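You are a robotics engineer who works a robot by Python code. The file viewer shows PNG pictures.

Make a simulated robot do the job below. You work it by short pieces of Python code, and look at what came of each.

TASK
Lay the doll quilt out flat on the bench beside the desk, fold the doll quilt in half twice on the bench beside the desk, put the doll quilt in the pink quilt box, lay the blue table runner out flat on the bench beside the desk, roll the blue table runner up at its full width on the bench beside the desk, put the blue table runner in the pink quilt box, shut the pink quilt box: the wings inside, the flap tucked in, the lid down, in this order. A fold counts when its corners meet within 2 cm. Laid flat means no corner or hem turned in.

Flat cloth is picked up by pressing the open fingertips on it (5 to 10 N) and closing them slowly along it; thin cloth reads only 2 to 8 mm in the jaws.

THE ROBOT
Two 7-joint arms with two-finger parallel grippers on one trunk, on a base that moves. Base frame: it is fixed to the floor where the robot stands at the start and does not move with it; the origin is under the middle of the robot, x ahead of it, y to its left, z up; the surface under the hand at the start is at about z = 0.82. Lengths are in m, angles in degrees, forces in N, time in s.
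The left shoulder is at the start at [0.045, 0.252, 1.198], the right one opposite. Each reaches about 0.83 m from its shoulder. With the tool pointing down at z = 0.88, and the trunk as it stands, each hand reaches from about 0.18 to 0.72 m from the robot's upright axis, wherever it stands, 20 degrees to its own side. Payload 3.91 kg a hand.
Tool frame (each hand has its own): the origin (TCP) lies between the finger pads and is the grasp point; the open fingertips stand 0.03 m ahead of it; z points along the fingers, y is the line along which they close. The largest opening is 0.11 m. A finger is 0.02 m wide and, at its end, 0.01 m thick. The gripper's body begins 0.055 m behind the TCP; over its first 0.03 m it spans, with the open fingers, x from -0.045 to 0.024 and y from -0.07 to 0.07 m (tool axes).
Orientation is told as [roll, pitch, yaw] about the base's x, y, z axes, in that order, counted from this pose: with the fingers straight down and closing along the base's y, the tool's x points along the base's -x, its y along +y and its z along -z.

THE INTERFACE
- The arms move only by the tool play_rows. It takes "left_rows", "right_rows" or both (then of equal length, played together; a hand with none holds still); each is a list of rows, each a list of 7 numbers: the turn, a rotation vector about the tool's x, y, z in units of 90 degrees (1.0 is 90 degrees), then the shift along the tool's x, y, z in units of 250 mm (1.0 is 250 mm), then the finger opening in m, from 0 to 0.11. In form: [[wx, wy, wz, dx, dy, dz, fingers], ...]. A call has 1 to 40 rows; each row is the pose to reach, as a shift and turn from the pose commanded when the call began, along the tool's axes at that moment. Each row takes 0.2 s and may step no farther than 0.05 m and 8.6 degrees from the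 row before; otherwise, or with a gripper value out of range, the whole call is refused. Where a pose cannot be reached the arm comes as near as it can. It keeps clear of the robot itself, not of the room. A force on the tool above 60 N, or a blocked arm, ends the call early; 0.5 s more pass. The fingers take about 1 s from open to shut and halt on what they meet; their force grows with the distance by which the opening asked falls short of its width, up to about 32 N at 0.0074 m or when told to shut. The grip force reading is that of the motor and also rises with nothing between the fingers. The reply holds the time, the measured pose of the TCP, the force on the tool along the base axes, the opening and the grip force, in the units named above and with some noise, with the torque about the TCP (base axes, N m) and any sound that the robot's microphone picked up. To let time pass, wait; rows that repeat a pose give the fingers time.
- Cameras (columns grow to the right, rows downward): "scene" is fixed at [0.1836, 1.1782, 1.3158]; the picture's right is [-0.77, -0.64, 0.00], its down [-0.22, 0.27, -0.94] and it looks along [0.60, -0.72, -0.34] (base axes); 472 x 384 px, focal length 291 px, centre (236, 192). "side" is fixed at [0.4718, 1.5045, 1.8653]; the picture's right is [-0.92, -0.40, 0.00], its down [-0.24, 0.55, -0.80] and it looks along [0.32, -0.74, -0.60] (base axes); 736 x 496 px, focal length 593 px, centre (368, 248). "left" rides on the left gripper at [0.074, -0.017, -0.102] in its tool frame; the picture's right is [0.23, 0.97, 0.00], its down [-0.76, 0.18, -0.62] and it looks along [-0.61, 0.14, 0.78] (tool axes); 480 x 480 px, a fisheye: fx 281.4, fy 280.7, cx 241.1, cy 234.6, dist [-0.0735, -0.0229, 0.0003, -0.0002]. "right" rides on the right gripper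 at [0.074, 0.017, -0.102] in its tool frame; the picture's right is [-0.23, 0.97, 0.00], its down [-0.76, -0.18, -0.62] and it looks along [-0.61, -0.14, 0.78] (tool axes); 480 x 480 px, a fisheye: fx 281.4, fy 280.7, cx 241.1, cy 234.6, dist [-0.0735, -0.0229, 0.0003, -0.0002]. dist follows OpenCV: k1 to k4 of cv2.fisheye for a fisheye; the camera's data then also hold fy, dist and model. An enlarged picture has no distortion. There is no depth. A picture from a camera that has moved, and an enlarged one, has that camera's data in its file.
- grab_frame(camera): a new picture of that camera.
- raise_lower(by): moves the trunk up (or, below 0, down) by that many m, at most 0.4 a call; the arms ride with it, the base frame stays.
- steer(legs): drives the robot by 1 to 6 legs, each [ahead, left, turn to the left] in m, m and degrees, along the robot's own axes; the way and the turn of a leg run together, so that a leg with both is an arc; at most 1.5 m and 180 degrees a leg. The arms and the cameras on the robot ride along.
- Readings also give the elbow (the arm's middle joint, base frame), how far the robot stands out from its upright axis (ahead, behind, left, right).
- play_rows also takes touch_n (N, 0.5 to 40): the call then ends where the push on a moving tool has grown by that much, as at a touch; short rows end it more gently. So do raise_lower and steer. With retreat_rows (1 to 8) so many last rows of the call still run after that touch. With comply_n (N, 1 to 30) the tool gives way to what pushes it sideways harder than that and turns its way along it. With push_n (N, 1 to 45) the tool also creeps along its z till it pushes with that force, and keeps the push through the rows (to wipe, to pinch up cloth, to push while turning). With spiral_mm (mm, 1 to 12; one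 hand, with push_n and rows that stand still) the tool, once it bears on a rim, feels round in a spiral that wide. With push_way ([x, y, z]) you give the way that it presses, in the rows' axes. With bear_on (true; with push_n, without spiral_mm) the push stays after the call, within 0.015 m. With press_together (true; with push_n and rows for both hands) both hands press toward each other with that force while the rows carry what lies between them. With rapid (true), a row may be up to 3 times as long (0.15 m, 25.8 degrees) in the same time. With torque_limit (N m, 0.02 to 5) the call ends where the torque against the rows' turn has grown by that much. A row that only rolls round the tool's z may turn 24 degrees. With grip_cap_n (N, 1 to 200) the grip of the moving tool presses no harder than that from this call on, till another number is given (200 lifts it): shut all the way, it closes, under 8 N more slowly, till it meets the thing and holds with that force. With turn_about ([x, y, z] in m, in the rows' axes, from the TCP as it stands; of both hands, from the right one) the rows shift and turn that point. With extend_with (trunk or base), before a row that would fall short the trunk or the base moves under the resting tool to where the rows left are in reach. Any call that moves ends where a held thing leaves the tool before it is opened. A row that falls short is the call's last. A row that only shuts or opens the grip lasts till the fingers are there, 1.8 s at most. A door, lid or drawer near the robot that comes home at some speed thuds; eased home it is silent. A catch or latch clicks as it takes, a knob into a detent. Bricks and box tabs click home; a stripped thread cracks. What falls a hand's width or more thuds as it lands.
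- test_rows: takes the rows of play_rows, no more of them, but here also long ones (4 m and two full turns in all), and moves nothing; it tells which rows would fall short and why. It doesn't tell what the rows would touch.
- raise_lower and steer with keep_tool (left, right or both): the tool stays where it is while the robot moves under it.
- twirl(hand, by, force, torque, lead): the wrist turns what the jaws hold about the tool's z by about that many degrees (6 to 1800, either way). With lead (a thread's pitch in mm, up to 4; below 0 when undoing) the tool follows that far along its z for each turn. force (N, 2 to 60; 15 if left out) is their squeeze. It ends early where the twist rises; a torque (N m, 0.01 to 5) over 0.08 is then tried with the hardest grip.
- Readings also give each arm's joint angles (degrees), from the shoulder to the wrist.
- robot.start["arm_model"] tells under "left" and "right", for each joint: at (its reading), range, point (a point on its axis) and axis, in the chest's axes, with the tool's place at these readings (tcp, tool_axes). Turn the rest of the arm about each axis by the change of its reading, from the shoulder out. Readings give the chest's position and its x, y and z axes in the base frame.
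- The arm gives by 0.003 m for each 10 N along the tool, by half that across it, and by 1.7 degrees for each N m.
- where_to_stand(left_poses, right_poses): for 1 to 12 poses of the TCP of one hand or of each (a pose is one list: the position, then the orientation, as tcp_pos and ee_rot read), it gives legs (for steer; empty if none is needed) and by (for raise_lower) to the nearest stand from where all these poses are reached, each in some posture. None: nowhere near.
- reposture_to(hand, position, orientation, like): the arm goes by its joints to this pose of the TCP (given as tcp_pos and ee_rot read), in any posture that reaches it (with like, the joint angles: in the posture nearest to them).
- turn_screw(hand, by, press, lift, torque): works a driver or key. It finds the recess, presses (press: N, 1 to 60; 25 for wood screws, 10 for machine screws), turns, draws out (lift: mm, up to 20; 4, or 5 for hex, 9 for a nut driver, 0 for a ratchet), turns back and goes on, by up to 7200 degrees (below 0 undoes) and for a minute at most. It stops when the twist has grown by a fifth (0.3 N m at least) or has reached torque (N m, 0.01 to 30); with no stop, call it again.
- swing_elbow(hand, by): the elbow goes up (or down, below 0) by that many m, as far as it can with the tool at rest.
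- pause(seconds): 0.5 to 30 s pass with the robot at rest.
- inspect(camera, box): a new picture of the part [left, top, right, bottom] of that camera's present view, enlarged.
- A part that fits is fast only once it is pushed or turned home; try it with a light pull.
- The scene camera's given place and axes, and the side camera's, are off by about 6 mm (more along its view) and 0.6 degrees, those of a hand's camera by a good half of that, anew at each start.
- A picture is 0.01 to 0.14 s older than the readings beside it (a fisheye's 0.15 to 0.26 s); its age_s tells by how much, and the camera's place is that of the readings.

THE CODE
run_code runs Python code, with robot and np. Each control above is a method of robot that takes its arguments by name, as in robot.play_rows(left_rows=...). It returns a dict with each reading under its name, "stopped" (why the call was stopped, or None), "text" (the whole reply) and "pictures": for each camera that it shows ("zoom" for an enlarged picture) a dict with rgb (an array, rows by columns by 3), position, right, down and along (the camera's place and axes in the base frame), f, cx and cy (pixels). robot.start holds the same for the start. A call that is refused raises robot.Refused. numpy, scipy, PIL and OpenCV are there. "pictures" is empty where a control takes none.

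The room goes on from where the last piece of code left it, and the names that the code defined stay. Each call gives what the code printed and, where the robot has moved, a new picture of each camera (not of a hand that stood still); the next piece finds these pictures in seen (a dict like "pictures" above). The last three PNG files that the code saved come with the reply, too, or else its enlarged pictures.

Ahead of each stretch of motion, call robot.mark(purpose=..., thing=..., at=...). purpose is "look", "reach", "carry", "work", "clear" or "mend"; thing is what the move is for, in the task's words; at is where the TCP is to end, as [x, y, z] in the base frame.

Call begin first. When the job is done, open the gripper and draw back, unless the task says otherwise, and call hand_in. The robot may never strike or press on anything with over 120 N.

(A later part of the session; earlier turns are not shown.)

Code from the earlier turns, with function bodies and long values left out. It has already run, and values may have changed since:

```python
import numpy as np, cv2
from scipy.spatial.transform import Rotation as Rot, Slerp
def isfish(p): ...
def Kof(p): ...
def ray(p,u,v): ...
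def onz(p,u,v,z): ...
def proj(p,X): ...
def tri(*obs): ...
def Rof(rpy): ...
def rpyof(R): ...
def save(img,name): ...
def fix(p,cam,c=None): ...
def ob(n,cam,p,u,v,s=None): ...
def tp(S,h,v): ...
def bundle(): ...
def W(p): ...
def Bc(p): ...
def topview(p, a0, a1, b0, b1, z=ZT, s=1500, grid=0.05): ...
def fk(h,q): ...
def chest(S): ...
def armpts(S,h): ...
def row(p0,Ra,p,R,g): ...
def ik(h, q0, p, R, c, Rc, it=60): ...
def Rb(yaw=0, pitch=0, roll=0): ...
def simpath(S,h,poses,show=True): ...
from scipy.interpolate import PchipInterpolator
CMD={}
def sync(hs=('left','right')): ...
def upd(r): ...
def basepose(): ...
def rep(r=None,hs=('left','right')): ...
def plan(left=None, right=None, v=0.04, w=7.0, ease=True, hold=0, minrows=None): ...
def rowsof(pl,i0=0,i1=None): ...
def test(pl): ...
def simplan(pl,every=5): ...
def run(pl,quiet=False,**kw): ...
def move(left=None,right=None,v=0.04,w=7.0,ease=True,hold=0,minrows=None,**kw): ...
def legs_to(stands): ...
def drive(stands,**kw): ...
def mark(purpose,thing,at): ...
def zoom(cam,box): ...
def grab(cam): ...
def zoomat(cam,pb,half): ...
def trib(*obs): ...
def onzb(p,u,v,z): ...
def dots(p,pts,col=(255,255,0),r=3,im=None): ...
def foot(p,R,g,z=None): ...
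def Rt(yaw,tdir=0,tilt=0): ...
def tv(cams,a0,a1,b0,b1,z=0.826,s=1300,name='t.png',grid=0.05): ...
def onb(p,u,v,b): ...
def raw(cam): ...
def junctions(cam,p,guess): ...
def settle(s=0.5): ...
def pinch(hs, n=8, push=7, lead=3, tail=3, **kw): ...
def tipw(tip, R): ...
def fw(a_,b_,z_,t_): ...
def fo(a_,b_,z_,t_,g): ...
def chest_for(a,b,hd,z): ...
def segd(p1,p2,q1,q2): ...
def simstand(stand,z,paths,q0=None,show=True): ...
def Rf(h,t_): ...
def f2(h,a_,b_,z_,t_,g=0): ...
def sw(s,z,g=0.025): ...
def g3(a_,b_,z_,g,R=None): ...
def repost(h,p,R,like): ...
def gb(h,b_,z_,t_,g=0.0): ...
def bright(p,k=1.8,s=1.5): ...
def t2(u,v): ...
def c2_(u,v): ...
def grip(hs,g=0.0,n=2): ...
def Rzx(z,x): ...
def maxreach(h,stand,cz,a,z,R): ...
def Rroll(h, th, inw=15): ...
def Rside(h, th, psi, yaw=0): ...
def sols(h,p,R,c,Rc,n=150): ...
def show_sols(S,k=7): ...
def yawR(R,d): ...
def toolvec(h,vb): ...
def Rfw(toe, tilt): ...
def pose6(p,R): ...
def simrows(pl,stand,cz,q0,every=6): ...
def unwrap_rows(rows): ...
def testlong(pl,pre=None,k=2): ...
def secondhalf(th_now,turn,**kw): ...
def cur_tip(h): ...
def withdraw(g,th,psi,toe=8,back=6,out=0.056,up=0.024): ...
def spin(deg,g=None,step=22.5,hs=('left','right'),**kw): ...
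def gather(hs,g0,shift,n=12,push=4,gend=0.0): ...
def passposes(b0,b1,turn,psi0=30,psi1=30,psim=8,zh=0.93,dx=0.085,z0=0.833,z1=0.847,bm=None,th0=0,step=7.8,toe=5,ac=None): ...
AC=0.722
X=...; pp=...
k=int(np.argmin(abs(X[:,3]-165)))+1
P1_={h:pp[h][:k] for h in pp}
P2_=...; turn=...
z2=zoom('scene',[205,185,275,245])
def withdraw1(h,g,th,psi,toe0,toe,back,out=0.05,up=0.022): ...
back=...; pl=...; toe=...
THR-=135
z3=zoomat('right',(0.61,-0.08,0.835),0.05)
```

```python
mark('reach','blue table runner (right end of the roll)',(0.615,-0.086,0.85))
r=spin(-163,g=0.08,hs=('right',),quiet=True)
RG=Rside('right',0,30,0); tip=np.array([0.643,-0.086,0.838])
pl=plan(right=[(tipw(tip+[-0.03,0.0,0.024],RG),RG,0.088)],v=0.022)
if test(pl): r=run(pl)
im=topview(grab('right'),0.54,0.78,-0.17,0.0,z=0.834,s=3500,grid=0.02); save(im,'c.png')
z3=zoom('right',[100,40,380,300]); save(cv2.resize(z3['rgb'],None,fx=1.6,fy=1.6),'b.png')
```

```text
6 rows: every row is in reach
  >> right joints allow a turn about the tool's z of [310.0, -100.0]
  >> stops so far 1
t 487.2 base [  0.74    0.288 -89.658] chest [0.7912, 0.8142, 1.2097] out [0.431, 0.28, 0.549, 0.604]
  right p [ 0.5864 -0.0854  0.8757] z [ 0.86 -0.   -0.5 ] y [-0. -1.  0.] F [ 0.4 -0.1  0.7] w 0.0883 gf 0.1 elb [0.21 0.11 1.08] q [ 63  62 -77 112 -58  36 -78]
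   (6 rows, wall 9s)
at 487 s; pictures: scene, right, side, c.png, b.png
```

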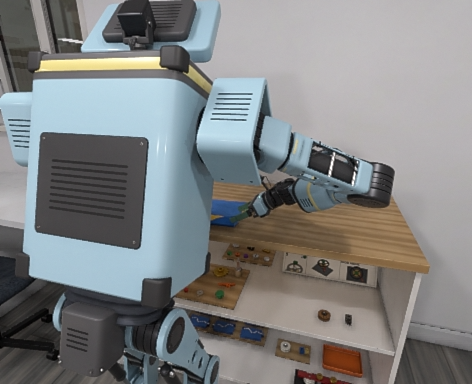

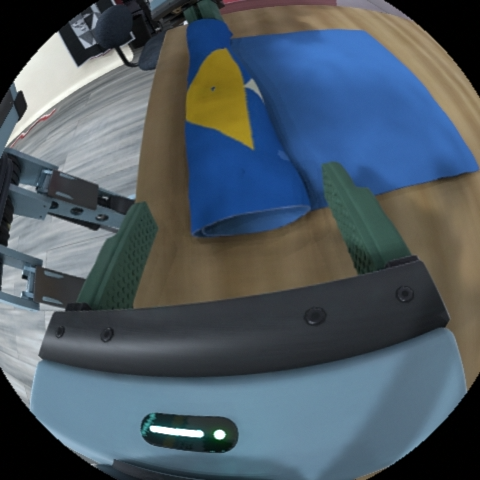

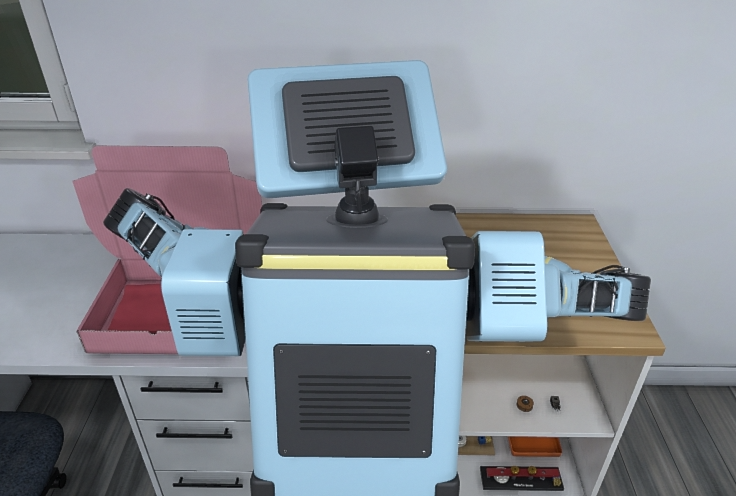

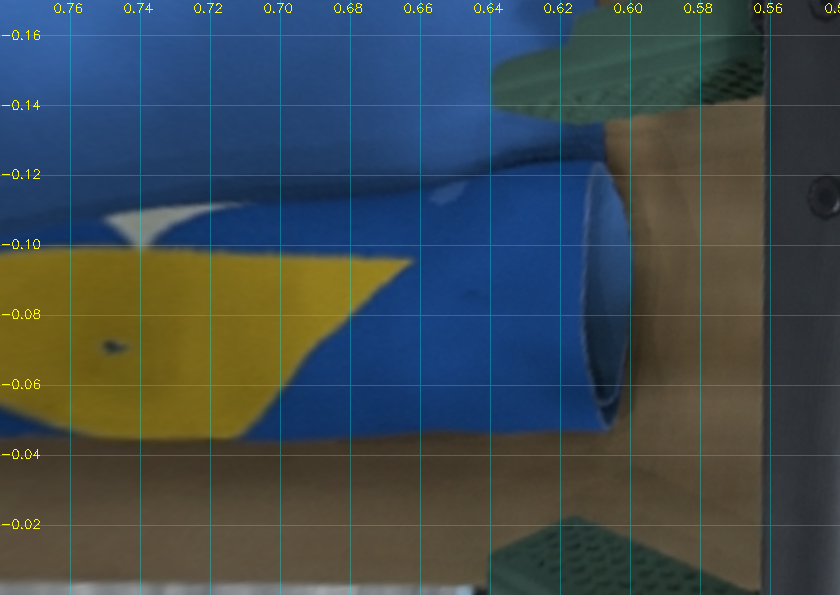

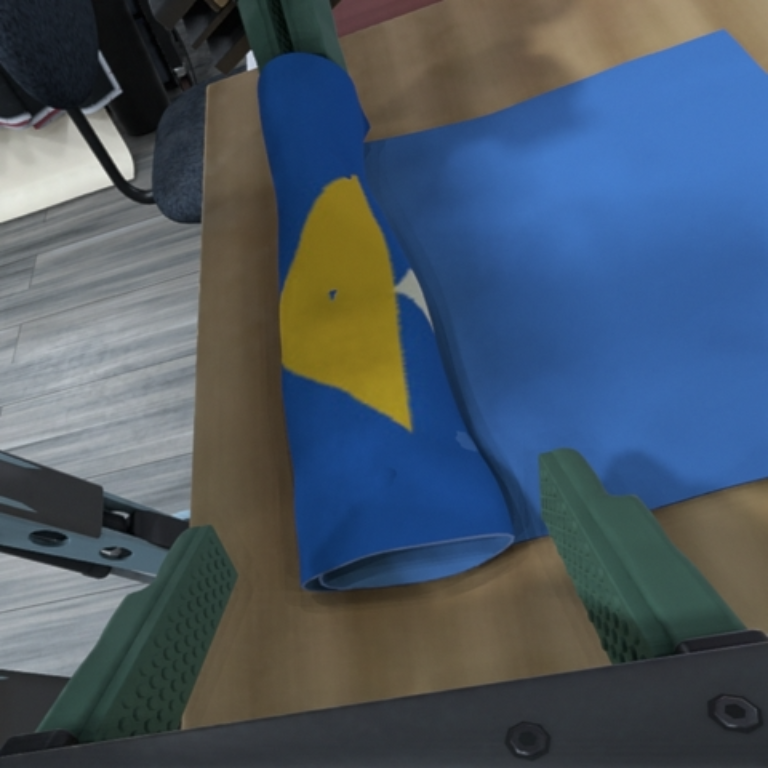

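```python
tip=np.array([0.644,-0.085,0.837])
r=move(right=[(tipw(tip,RG),RG,0.088)],v=0.013,quiet=True)
mark('work','blue table runner (roll up)',(0.618,-0.10,0.845))
r=gather(['right'],0.088,0.016)
pR_=Bc(CMD['right'][0])
for toe,back in ((7,4),(9,6),(11,9)):
    pl=withdraw1('left',0.011,335,31,5,toe,back,out=0.052)
    n=len(pl['left']); pl['right']=[(W(pR_+[0,0,0.003]),RG,0.0035 if i==0 else 0.0) for i in range(n)]
    if test(pl): break
mark('clear','blue table runner (new grip for the next turn)',Bc(pl['left'][-1][0]))
r=run(pl); THL=335-back-14; print(THL,toe)
tv(['left','right'],0.52,0.92,-0.40,0.03,z=0.826,s=1400,name='a.png')
```

```text
>> right joints allow a turn about the tool's z of [330.0, -100.0]
  >> stops so far 1
t 492.4 base [  0.74    0.288 -89.658] chest [0.791, 0.8148, 1.2101] out [0.442, 0.28, 0.549, 0.578]
  right p [ 0.619  -0.0986  0.8462] z [ 0.87  0.   -0.5 ] y [ 0. -1.  0.] F [0.6 1.3 5.4] w 0.0083 gf 9.8 elb [0.24 0.09 1.05] q [ 63  54 -80 105 -59  34 -79]
   (17 rows, wall 22s)
11 rows: every row is in reach
  >> left joints allow a turn about the tool's z of [360.0, -10.0]
  >> right joints allow a turn about the tool's z of [330.0, -100.0]
  >> stops so far 1
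t 495.1 base [  0.74    0.288 -89.658] chest [0.791, 0.8145, 1.2102] out [0.443, 0.28, 0.586, 0.578]
  left p [ 0.8972 -0.0779  0.8843] z [-0.85 -0.11 -0.52] y [ 0.26  0.77 -0.58] F [ 0.3  0.3 -0.4] w 0.0111 gf 0.0 elb [1.25 0.03 1.21] q [ 117   52 -147  118   36   16  161]
  right p [ 0.618  -0.1013  0.8454] z [ 0.86 -0.   -0.51] y [-0. -1.  0.] F [0.2 0.1 0.9] w 0.0074 gf 22.4 elb [0.24 0.09 1.05] q [ 64  55 -80 106 -60  34 -79]
   (11 rows, wall 13s)
317 7
at 495 s; pictures: scene, right, left, side, a.png
```

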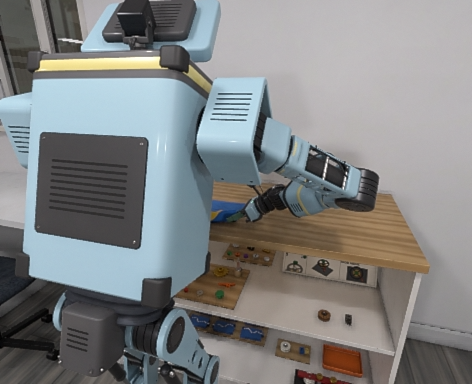

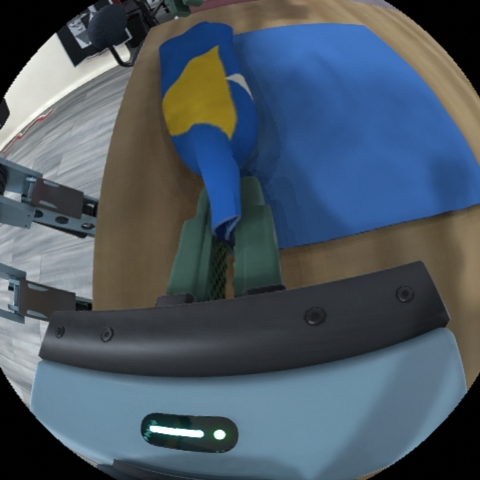

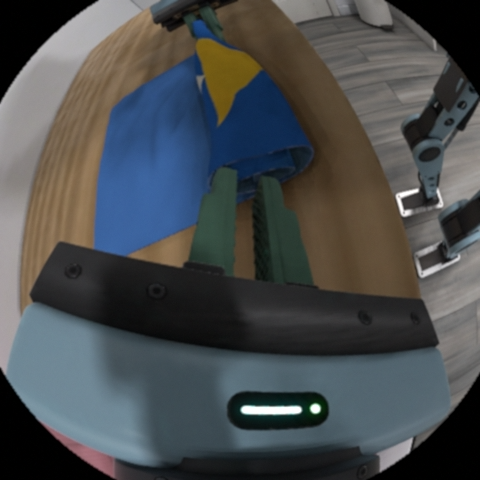

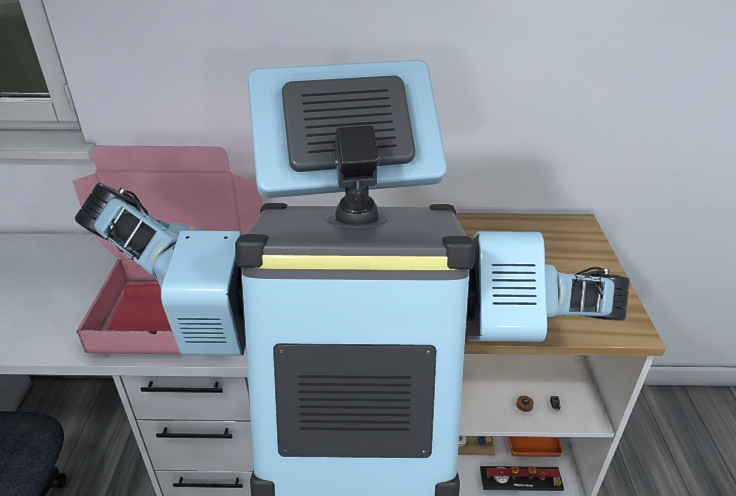

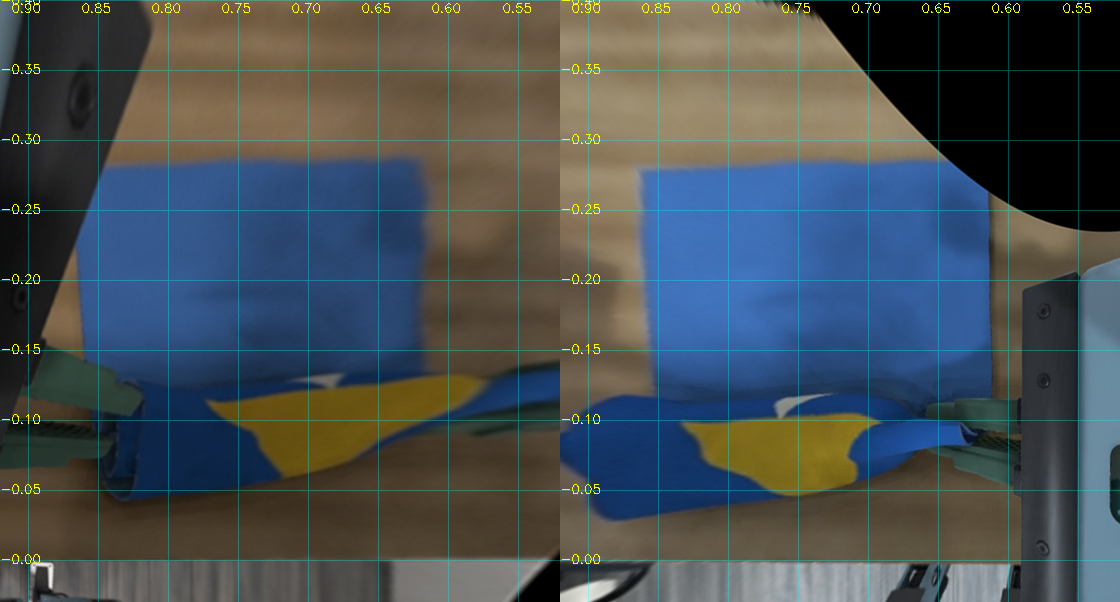

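```python
mark('reach','blue table runner (left end of the roll)',(0.835,-0.08,0.85))
r=spin(-135,g=0.05,hs=('left',),quiet=True)
z1=zoomat('left',(0.845,-0.08,0.835),0.055); save(cv2.resize(bright(z1)[::-1,::-1],None,fx=1.2,fy=1.2),'b.png')
r=spin(-165,g=0.08,hs=('left',),quiet=True)
LG=Rside('left',0,30,0); tip=np.array([0.81,-0.08,0.838])
pl=plan(left=[(tipw(tip+[0.03,0.0,0.024],LG),LG,0.088)],v=0.022)
if test(pl): r=run(pl)
im=topview(grab('left'),0.68,0.92,-0.17,0.0,z=0.834,s=3500,grid=0.02); save(im,'c.png')
```

```text
6 rows: every row is in reach
  >> left joints allow a turn about the tool's z of [100.0, -330.0]
  >> stops so far 1
t 500.6 base [  0.74    0.288 -89.658] chest [0.7914, 0.8137, 1.2108] out [0.443, 0.28, 0.59, 0.578]
  left p [ 0.867  -0.0786  0.8746] z [-0.86 -0.   -0.5 ] y [-0.  1.  0.] F [ 1.4 -0.1 -0.2] w 0.088 gf 0.1 elb [1.26 0.09 1.08] q [ 68  59 -84 114 -62  31 -72]
   (6 rows, wall 7s)
at 501 s; pictures: scene, left, side, b.png, c.png
```

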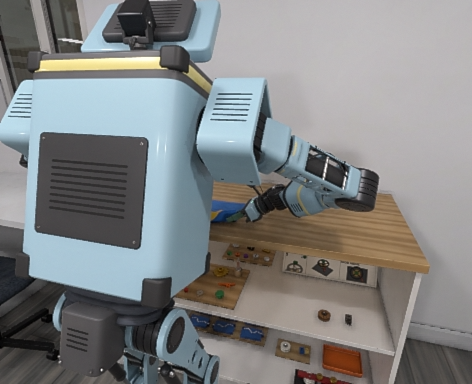

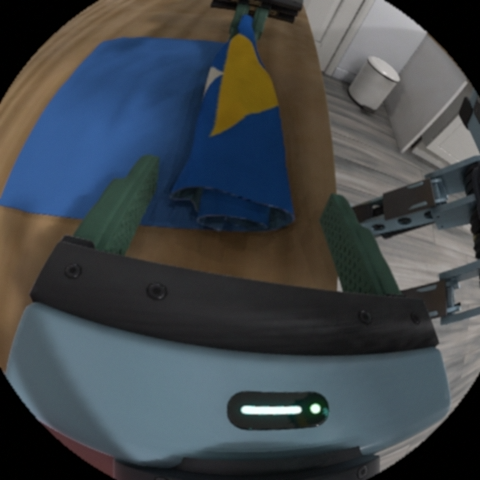

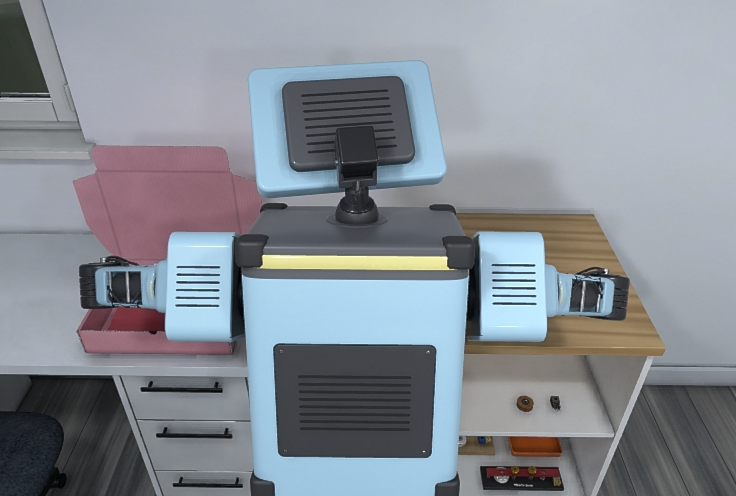

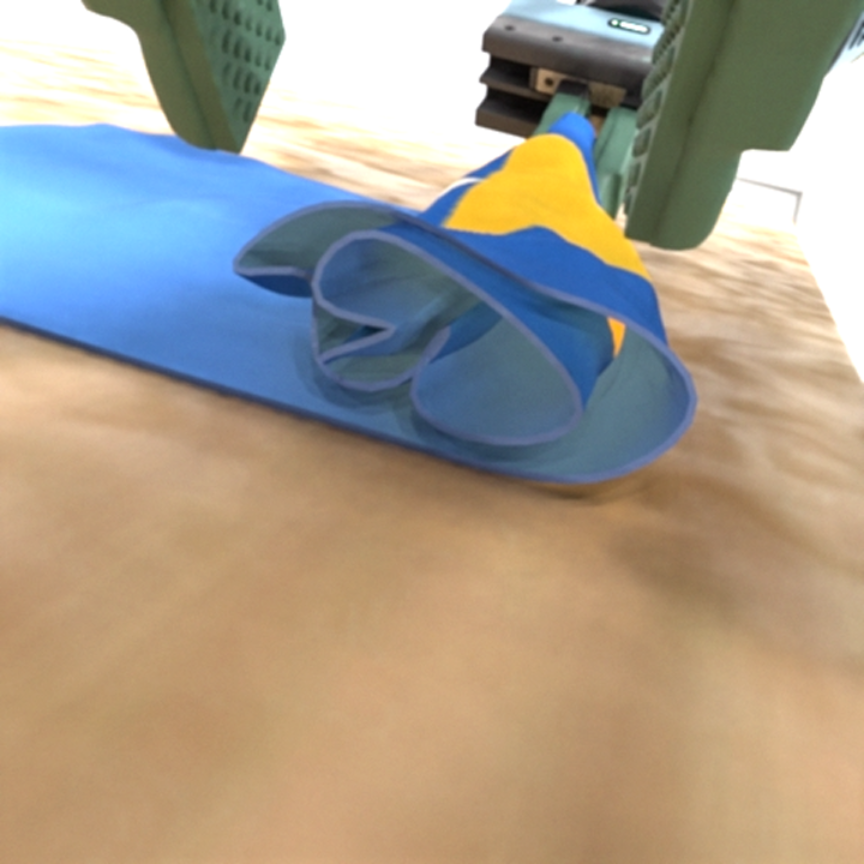

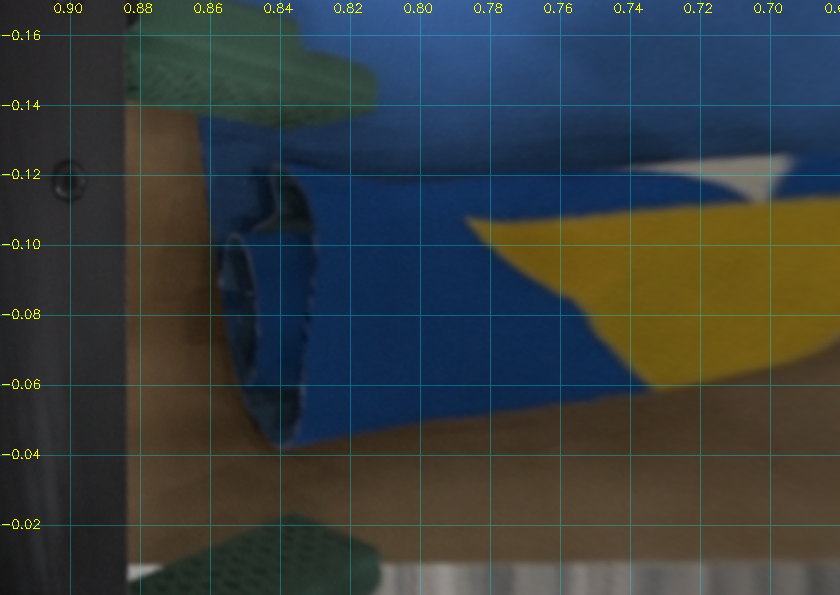

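```python
tip=np.array([0.806,-0.081,0.837])
r=move(left=[(tipw(tip,LG),LG,0.088)],v=0.013,quiet=True)
mark('work','blue table runner (roll up)',(0.835,-0.10,0.845))
r=gather(['left'],0.088,0.02)
tl,tr=cur_tip('left'),cur_tip('right'); print(tl,tr)
AC=(tl[0]+tr[0])/2; DX=(tl[0]-tr[0])/2+0.001
z1=zoom('left',[130,0,370,260]); save(cv2.resize(z1['rgb'],None,fx=1.4,fy=1.4),'b.png')
KW=dict(b0=-0.101,b1=-0.085,dx=DX,z0=0.833,z1=0.851,bm=-0.125,psi1=30,zh=0.93)
pp,X=passposes(turn=335,**KW); testlong(pp)
k=int(np.argmin(abs(X[:,3]-165)))+1
P1_={h:pp[h][:k] for h in pp}
P1_['left'][0]=(P1_['left'][0][0],P1_['left'][0][1],0.0035)
if test(P1_):
    r=run(P1_)
    z2=zoom('scene',[205,170,285,235]); save(cv2.resize(z2['rgb'],None,fx=2,fy=2),'a.png')
```

```text
>> left joints allow a turn about the tool's z of [100.0, -340.0]
  >> stops so far 1
t 505.9 base [  0.74    0.288 -89.658] chest [0.7913, 0.8139, 1.2108] out [0.443, 0.28, 0.558, 0.578]
  left p [ 0.8314 -0.1008  0.8469] z [-0.87 -0.   -0.5 ] y [-0.  1. -0.] F [0.2 0.6 2.1] w 0.0085 gf 26.6 elb [1.23 0.07 1.05] q [ 67  50 -84 106 -64  31 -73]
   (17 rows, wall 23s)
[ 0.8055 -0.1009  0.8319] [ 0.6449 -0.0986  0.8342]
23 rows: every row is in reach
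23 rows: every row is in reach
  >> left joints allow a turn about the tool's z of [260.0, -170.0]
  >> right joints allow a turn about the tool's z of [160.0, -260.0]
  >> stops so far 1
t 511.2 base [  0.74    0.288 -89.658] chest [0.7913, 0.8137, 1.211] out [0.473, 0.28, 0.569, 0.584]
  left p [ 0.8352 -0.125   0.9331] z [-0.99 -0.01 -0.14] y [-0.03 -0.96  0.28] F [-4.5 -0.2 -0.5] w 0.0075 gf 32.3 elb [1.24 0.05 1.1 ] q [ 82  52 -99 103  -2  35  41]
  right p [ 0.6163 -0.1266  0.9312] z [ 0.99  0.   -0.14] y [-0.04  0.96 -0.28] F [4.5 0.3 0.4] w 0.0069 gf 21.2 elb [0.23 0.06 1.1 ] q [ 81  56 -98 102  -3  40  42]
   (23 rows, wall 41s)
at 511 s; pictures: scene, right, left, side, b.png, a.png
```

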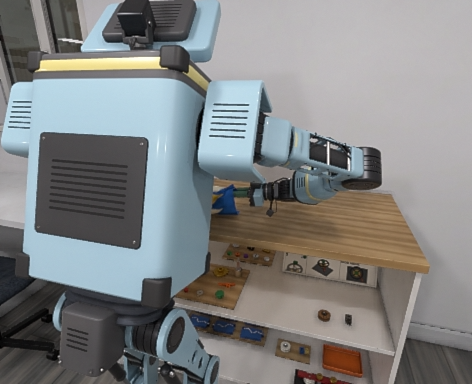

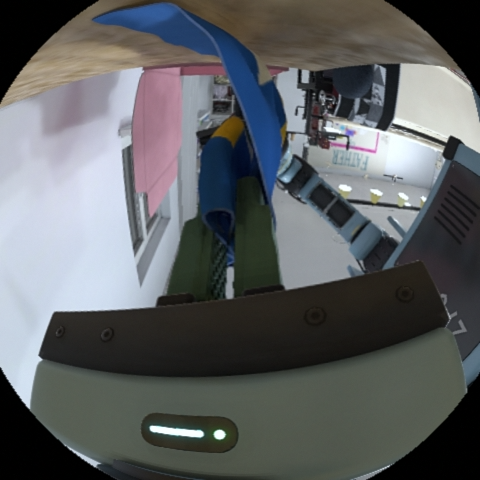

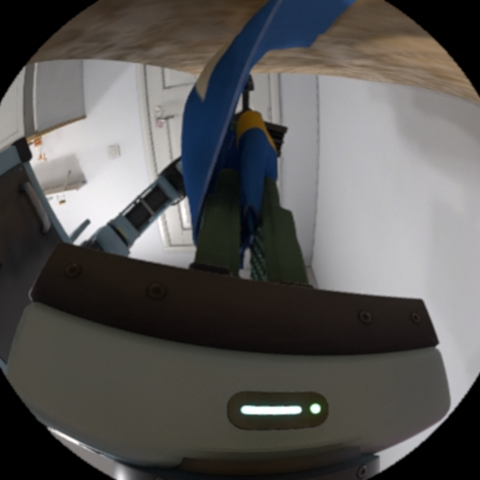

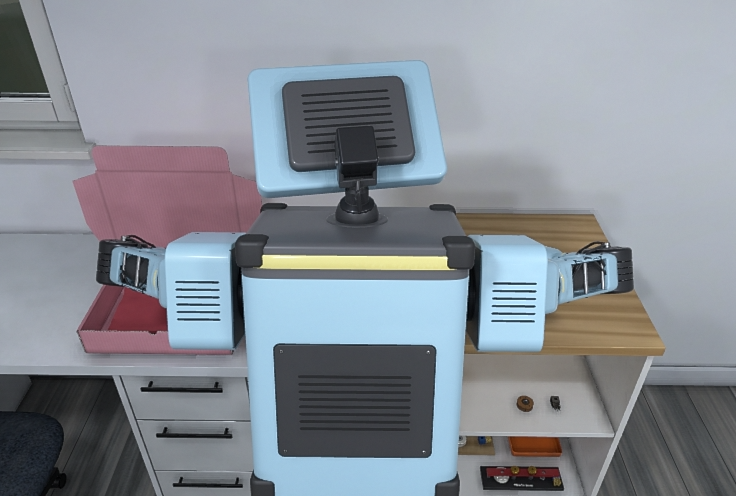

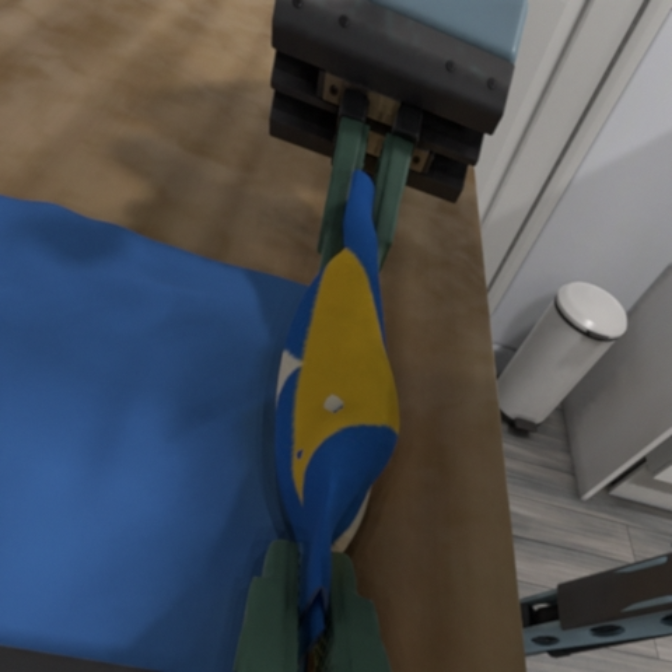

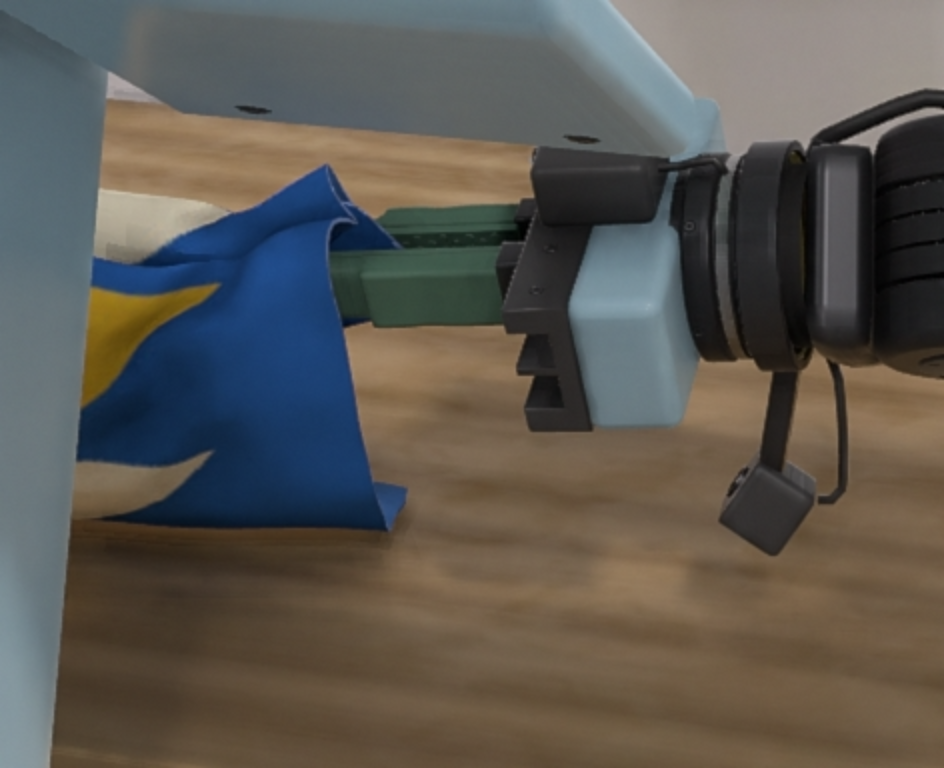

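```python
def keyposes(K,dx,ac,step=7.9):
    K=np.array(K,float)  # b,z,psi,theta,toe
    d=np.maximum(np.hypot(np.diff(K[:,3]),np.diff(K[:,2]))/step,np.hypot(np.diff(K[:,0]),np.diff(K[:,1]))/0.014); T=np.r_[0,np.cumsum(d)]
    N=int(np.ceil(T[-1]))
    while True:
        X=PchipInterpolator(T,K)(np.linspace(0,T[-1],N+1)[1:]); out={}
        for h,s in (('left',1),('right',-1)):
            out[h]=[(W(tipw((ac+s*dx,b,z),Rside(h,th,psi,to))),Rside(h,th,psi,to),0.0) for b,z,psi,th,to in X]
        Rs=[CMD['left'][1]]+[x[1] for x in out['left']]
        if max(np.degrees(Rot.from_matrix(Rs[i].T@Rs[i+1]).magnitude()) for i in range(N))<8.35: return out,X
        N+=1
BODY=np.array([[x,y,z] for x in(-0.045,0.024) for y in(-0.07,0.07) for z in(-0.055,-0.085)]+[[0.103,y,-0.105] for y in(-0.04,0.04)]+[[0.085,y,-0.085] for y in(-0.04,0.04)])
def lowest(pl): return {h:round(min((p+BODY@R.T)[:,2].min() for p,R,g in pl[h]),4) for h in pl}
th=X[k-1,3]; print(th)
for end,toe in ((343,9),(339,7),(335,5)):
    P2_,X2=keyposes([[-0.125,0.93,8,th,0],[-0.12,0.921,10,205,0],[-0.108,0.896,15,250,1],[-0.095,0.875,24,297,toe*.55],[-0.082,0.851,30,end,toe]],DX-0.001,AC)
    print(lowest(P2_))
    if test(P2_): break
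print(end,toe); r=run(P2_)
z2=zoom('scene',[205,185,275,245]); save(cv2.resize(z2['rgb'],None,fx=2,fy=2),'a.png')
```

```text
163.27483832675674
{'left': np.float64(0.8315), 'right': np.float64(0.8315)}
23 rows: every row is in reach
343 9
  >> left joints allow a turn about the tool's z of [360.0, -30.0]
  >> right joints allow a turn about the tool's z of [10.0, -360.0]
  >> stops so far 1
t 516.5 base [  0.74    0.288 -89.658] chest [0.7913, 0.8138, 1.2112] out [0.417, 0.28, 0.561, 0.574]
  left p [ 0.8333 -0.0778  0.8642] z [-0.85 -0.14 -0.51] y [-0.01  0.97 -0.25] F [-0.2 -0.4 -0.4] w 0.0071 gf 32.0 elb [1.23 0.01 1.16] q [ 102   48 -130  117   63    6  160]
  right p [ 0.6182 -0.0791  0.863 ] z [ 0.85 -0.13 -0.51] y [-0.   -0.97  0.25] F [ 1.4 -0.3 -0.3] w 0.0063 gf 20.4 elb [0.25 0.02 1.18] q [ 107   50 -139  117   52   12  171]
   (23 rows, wall 36s)
at 516 s; pictures: scene, right, left, side, a.png
```

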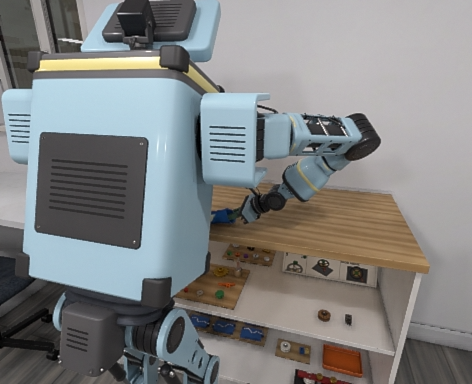

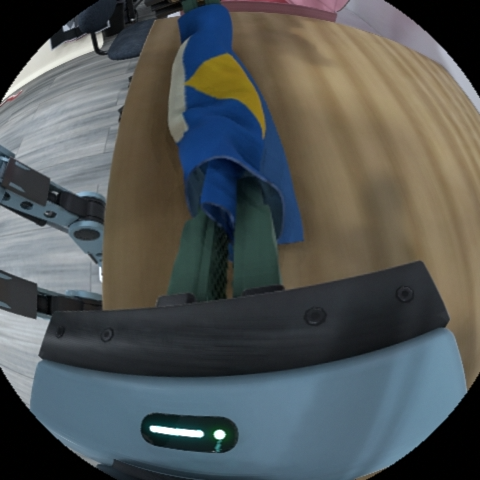

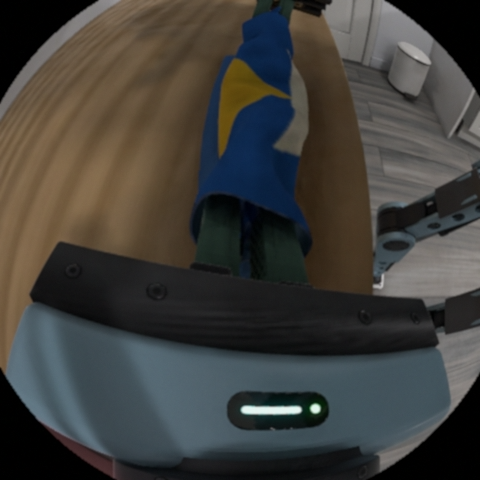

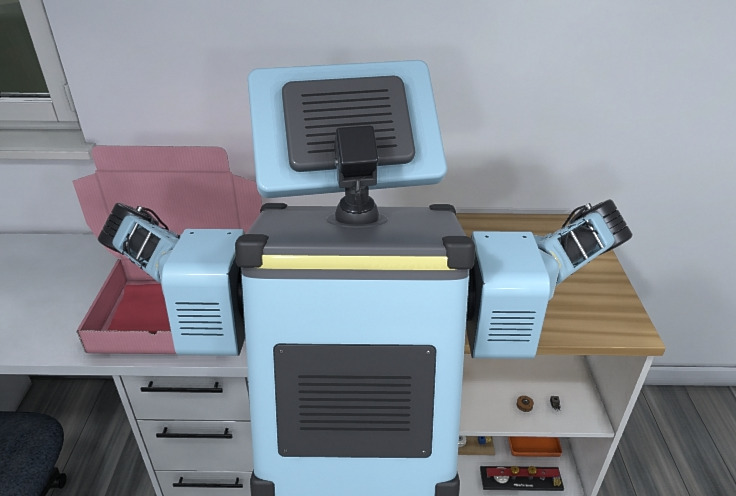

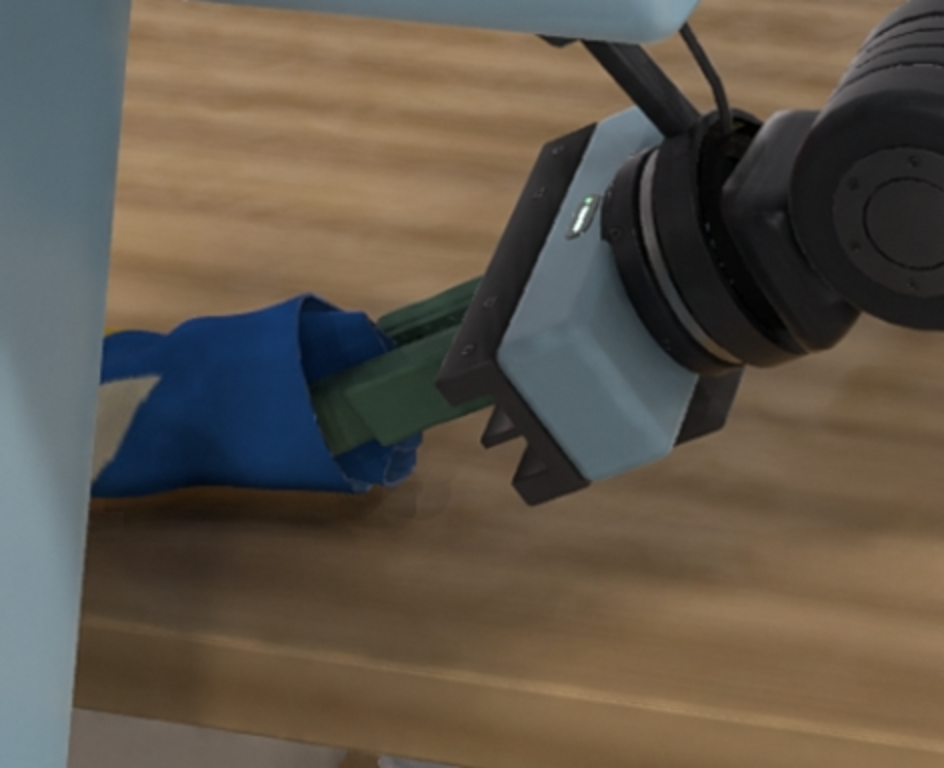

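```python
for toe,back in ((11,5),(13,8),(14,13)):
    pl=withdraw1('right',0.013,343,30,9,toe,back,out=0.054,up=0.02)
    if test(pl): break
mark('clear','blue table runner (rolled)',Bc(pl['right'][-1][0]))
r=run(pl,quiet=True); THR=343-back-14
tv(['left','right'],0.52,0.92,-0.25,0.03,z=0.836,s=1600,name='a.png')
r=spin(180-THR,g=0.06,hs=('right',)); print(THR,toe)
z3=zoomat('right',(0.61,-0.08,0.838),0.055); save(cv2.resize(bright(z3)[::-1,::-1],None,fx=1.2,fy=1.2),'b.png')
```

```text
11 rows: every row is in reach
  >> right joints allow a turn about the tool's z of [140.0, -280.0]
  >> stops so far 1
t 521.0 base [  0.74    0.288 -89.658] chest [0.7898, 0.813, 1.2108] out [0.416, 0.28, 0.561, 0.625]
  right p [ 0.5589 -0.0781  0.8831] z [ 0.85 -0.17 -0.5 ] y [ 0.2   0.98 -0.01] F [-0.1 -0.1  0.5] w 0.0596 gf 0.1 elb [0.19 0.1  1.16] q [  96   68 -120  119  -24   16   77]
   (7 rows, wall 8s)
324 11
at 521 s; pictures: scene, right, side, a.png, b.png
```

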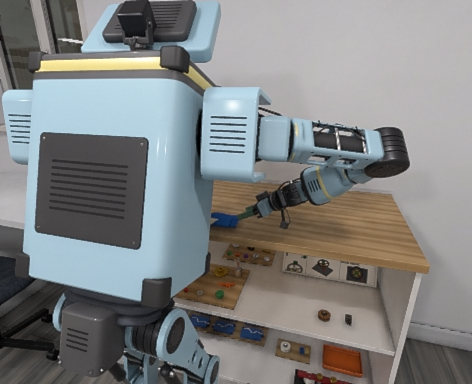

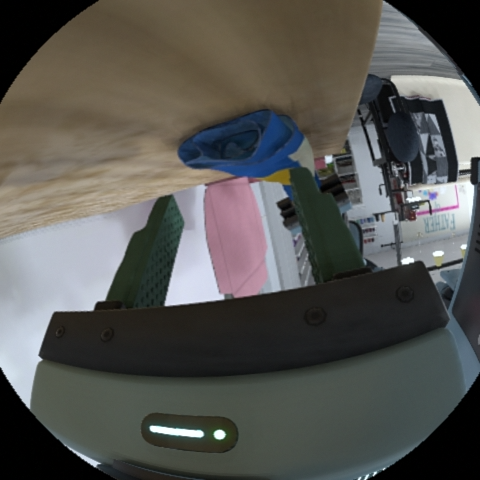

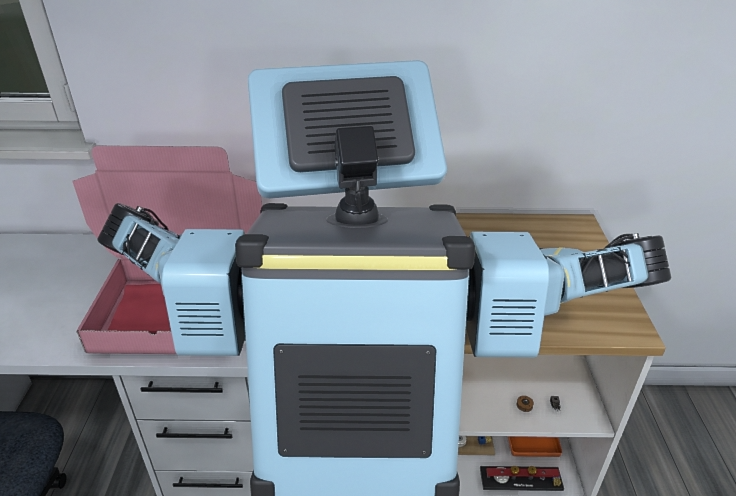

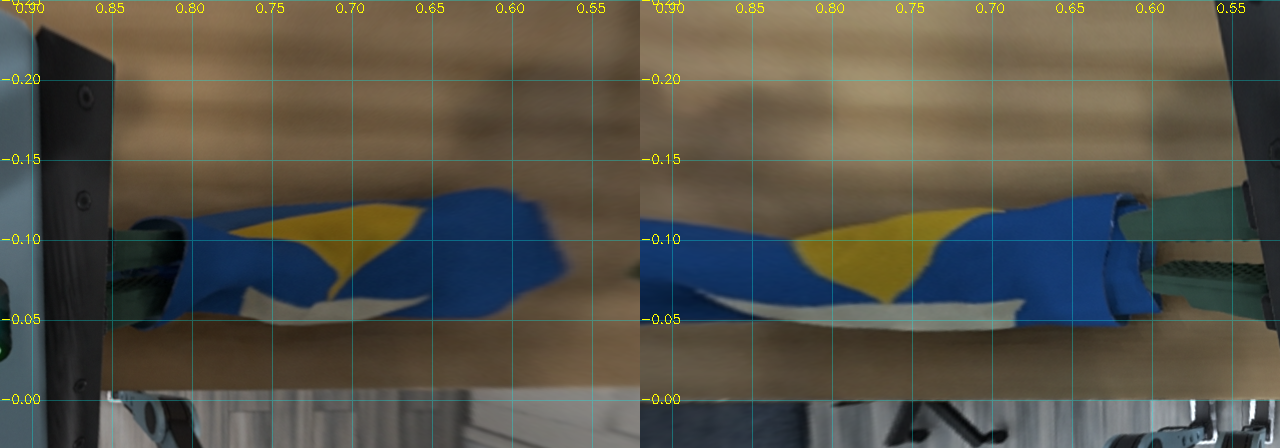

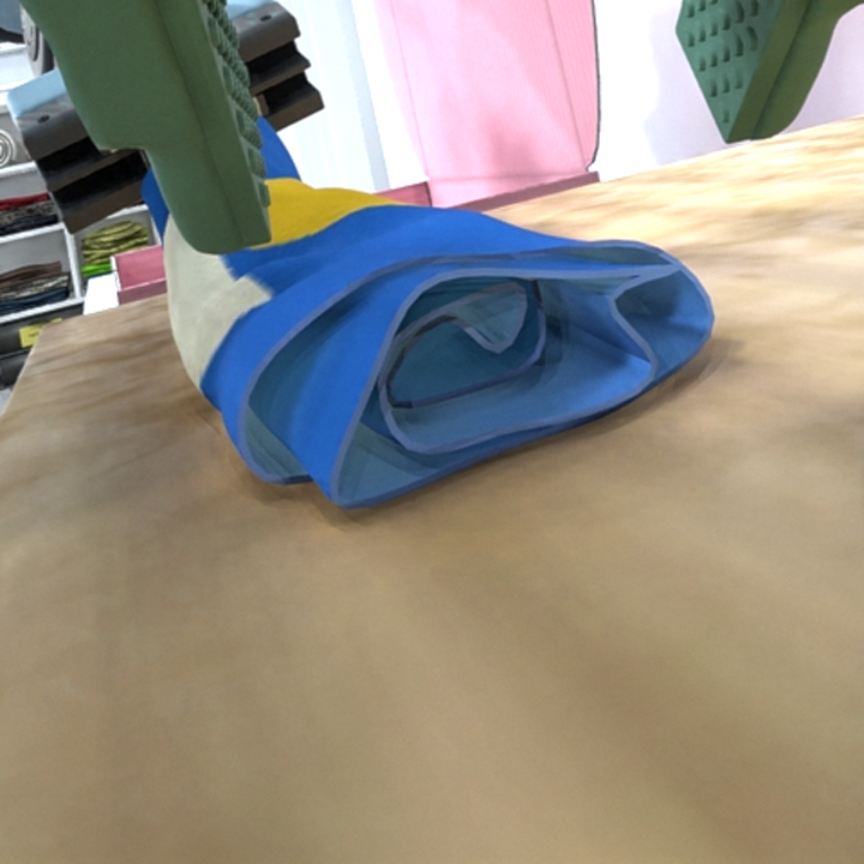

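```python
RT=Rside('right',180,80,0); LT=Rside('left',180,80,0)
mark('reach','blue table runner (roll, to steady it)',tipw((0.662,-0.085,0.826),RT))
pl=plan(right=[(tipw((0.61,-0.085,0.875),Rside('right',180,55,5)),Rside('right',180,55,5),0.098),(tipw((0.658,-0.085,0.862),RT),RT,0.098),(tipw((0.662,-0.085,0.826),RT),RT,0.098)],v=[0.03,0.025,0.014])
print(lowest(pl))
if test(pl):
    simplan(pl,8); r=run(pl,quiet=True)
    r=move(right=[(None,None,0.028)],minrows=1); 
```

```text
{'right': np.float64(0.8572)}
12 rows: every row is in reach
 sim right 7 [ 0.65  -0.085  0.893] q [  84   38  -86  120 -111   78  172] err 0.000 0.0 elb [ 0.31 -0.01  1.09]
 sim right 11 [ 0.657 -0.085  0.856] q [  79   35  -86  116 -116   79  171] err 0.000 0.0 elb [ 0.32 -0.01  1.06]
  >> right joints allow a turn about the tool's z of [0.0, -360.0]
  >> stops so far 1
t 525.5 base [  0.74    0.288 -89.658] chest [0.7923, 0.8134, 1.2109] out [0.43, 0.28, 0.561, 0.479]
  right p [ 0.6563 -0.0875  0.8523] z [ 0.17  0.   -0.99] y [-0.  1.  0.] F [0.2 0.6 0.1] w 0.0265 gf 0.3 elb [ 0.32 -0.01  1.07] q [  81   35  -88  115 -115   77  171]
   (1 rows, wall 7s)
at 526 s; pictures: scene, right, side
```

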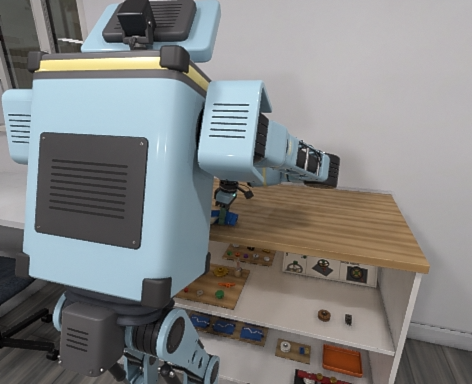

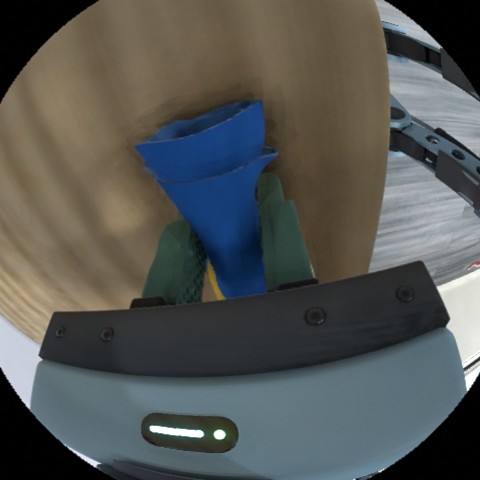

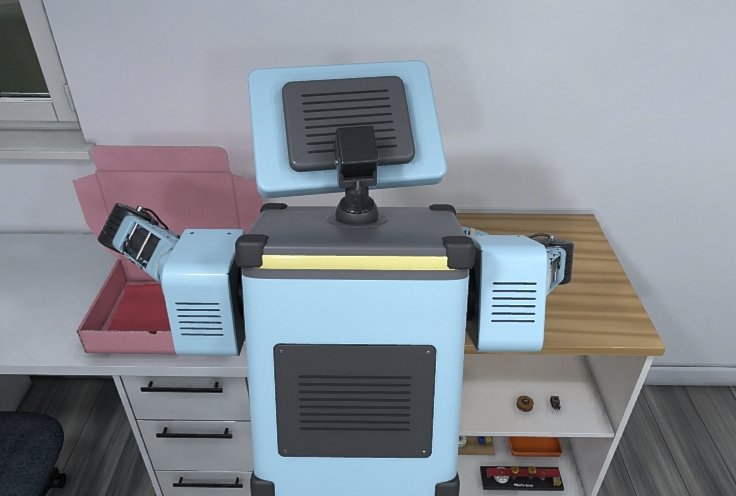

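```python
pR_=Bc(CMD['right'][0])
for toe,back in ((10,4),(12,7),(14,12)):
    pl=withdraw1('left',0.013,343,30,9,toe,back,out=0.062,up=0.02)
    n=len(pl['left']); pl['right']=[(W(pR_),RT,0.019) for i in range(n)]
    if test(pl): break
mark('clear','blue table runner (rolled)',Bc(pl['left'][-1][0]))
r=run(pl); THL=343-back-14
pL=grab('left'); save(pL['rgb'],'a.png')
```

```text
12 rows: every row is in reach
  >> left joints allow a turn about the tool's z of [360.0, -10.0]
  >> right joints allow a turn about the tool's z of [0.0, -360.0]
  >> stops so far 1
t 528.4 base [  0.74    0.288 -89.658] chest [0.7923, 0.8134, 1.2111] out [0.43, 0.28, 0.59, 0.479]
  left p [ 0.8999 -0.0766  0.8835] z [-0.85 -0.15 -0.51] y [ 0.14  0.86 -0.49] F [-0.2 -0.6 -0.3] w 0.0122 gf 0.1 elb [1.25 0.03 1.21] q [ 117   53 -147  119   46   16  160]
  right p [ 0.6562 -0.0876  0.8519] z [ 0.17 -0.   -0.99] y [0. 1. 0.] F [0.  0.6 0.6] w 0.0197 gf 1.7 elb [ 0.32 -0.01  1.07] q [  81   35  -88  115 -115   77  171]
   (12 rows, wall 12s)
at 528 s; pictures: scene, right, left, side, a.png
```

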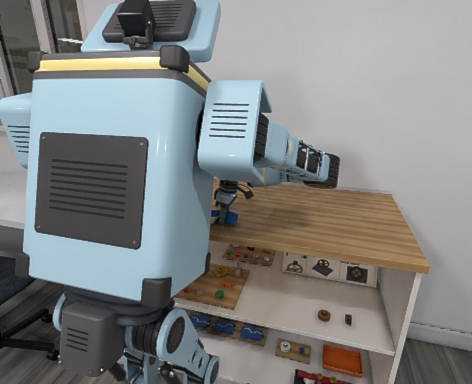

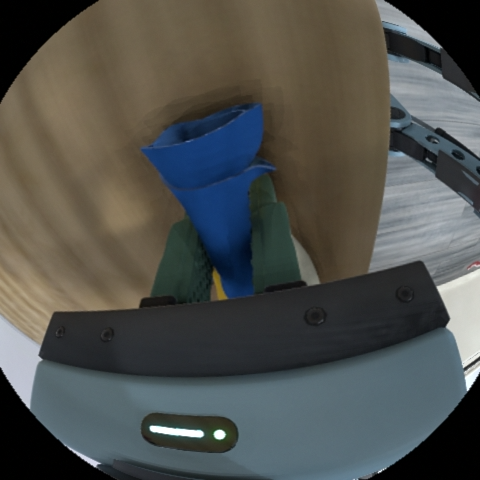

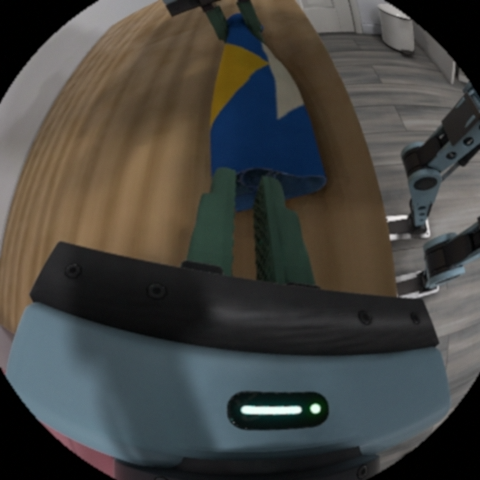

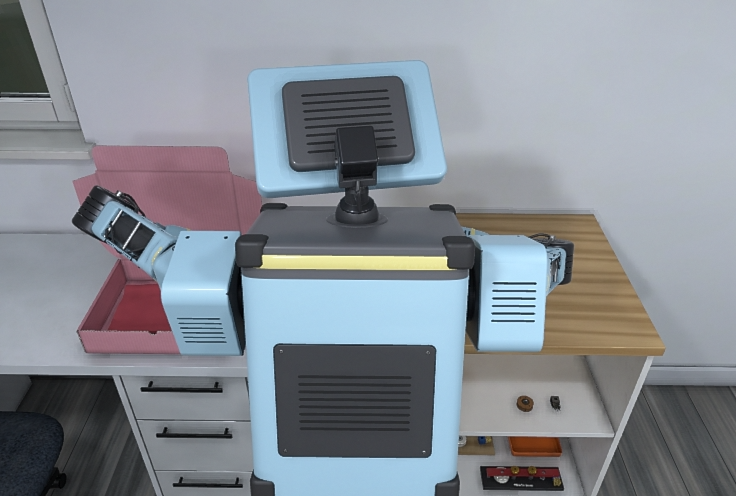

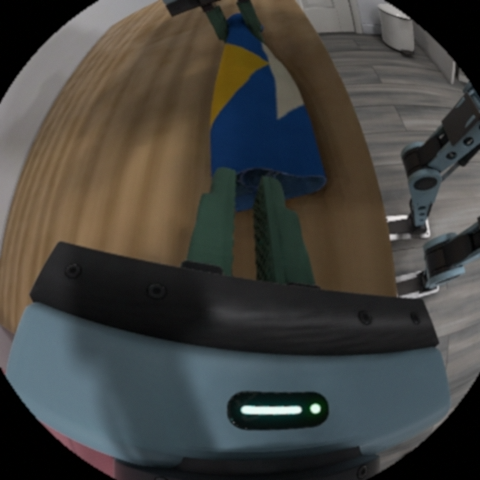

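```python
r=move(right=[(pR_+[0,0,0.001],RT,0.085)],minrows=2,quiet=True)
RT2=Rside('right',172,72,0)
pl=plan(right=[(pR_+[-0.006,0,0.065],RT2,0.09)],v=0.025)
if test(pl): r=run(pl,quiet=True)
r=spin(180-THL,g=0.07,hs=('left',)); rep(r,['right'])
z1=zoomat('left',(0.85,-0.08,0.838),0.06); save(cv2.resize(bright(z1)[::-1,::-1],None,fx=1.2,fy=1.2),'b.png')
z2=zoom('scene',[205,190,265,240]); save(cv2.resize(z2['rgb'],None,fx=2,fy=2),'a.png')
```

```text
5 rows: every row is in reach
  >> left joints allow a turn about the tool's z of [290.0, -160.0]
  >> stops so far 1
t 533.0 base [  0.74    0.288 -89.658] chest [0.7923, 0.8133, 1.211] out [0.433, 0.28, 0.613, 0.514]
  left p [ 0.8998 -0.0773  0.8845] z [-0.85 -0.15 -0.5 ] y [ 0.18 -0.98  0.  ] F [-0.8 -0.5  1. ] w 0.07 gf 0.1 elb [1.28 0.08 1.16] q [ 100   63 -124  119  -16   12   71]
   (7 rows, wall 2s)
  >> left joints allow a turn about the tool's z of [290.0, -160.0]
  >> stops so far 1
t 533.0 base [  0.74    0.288 -89.658] chest [0.7923, 0.8133, 1.211] out [0.433, 0.28, 0.613, 0.514]
  right p [ 0.6501 -0.0856  0.9167] z [ 0.3  -0.   -0.95] y [-0.12  0.99 -0.04] F [-0.8  0.4 -0.3] w 0.0893 gf 0.1 elb [ 0.3  -0.01  1.1 ] q [  85   41  -83  122 -107   75  162]
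at 533 s; pictures: scene, right, left, side, b.png, a.png
```

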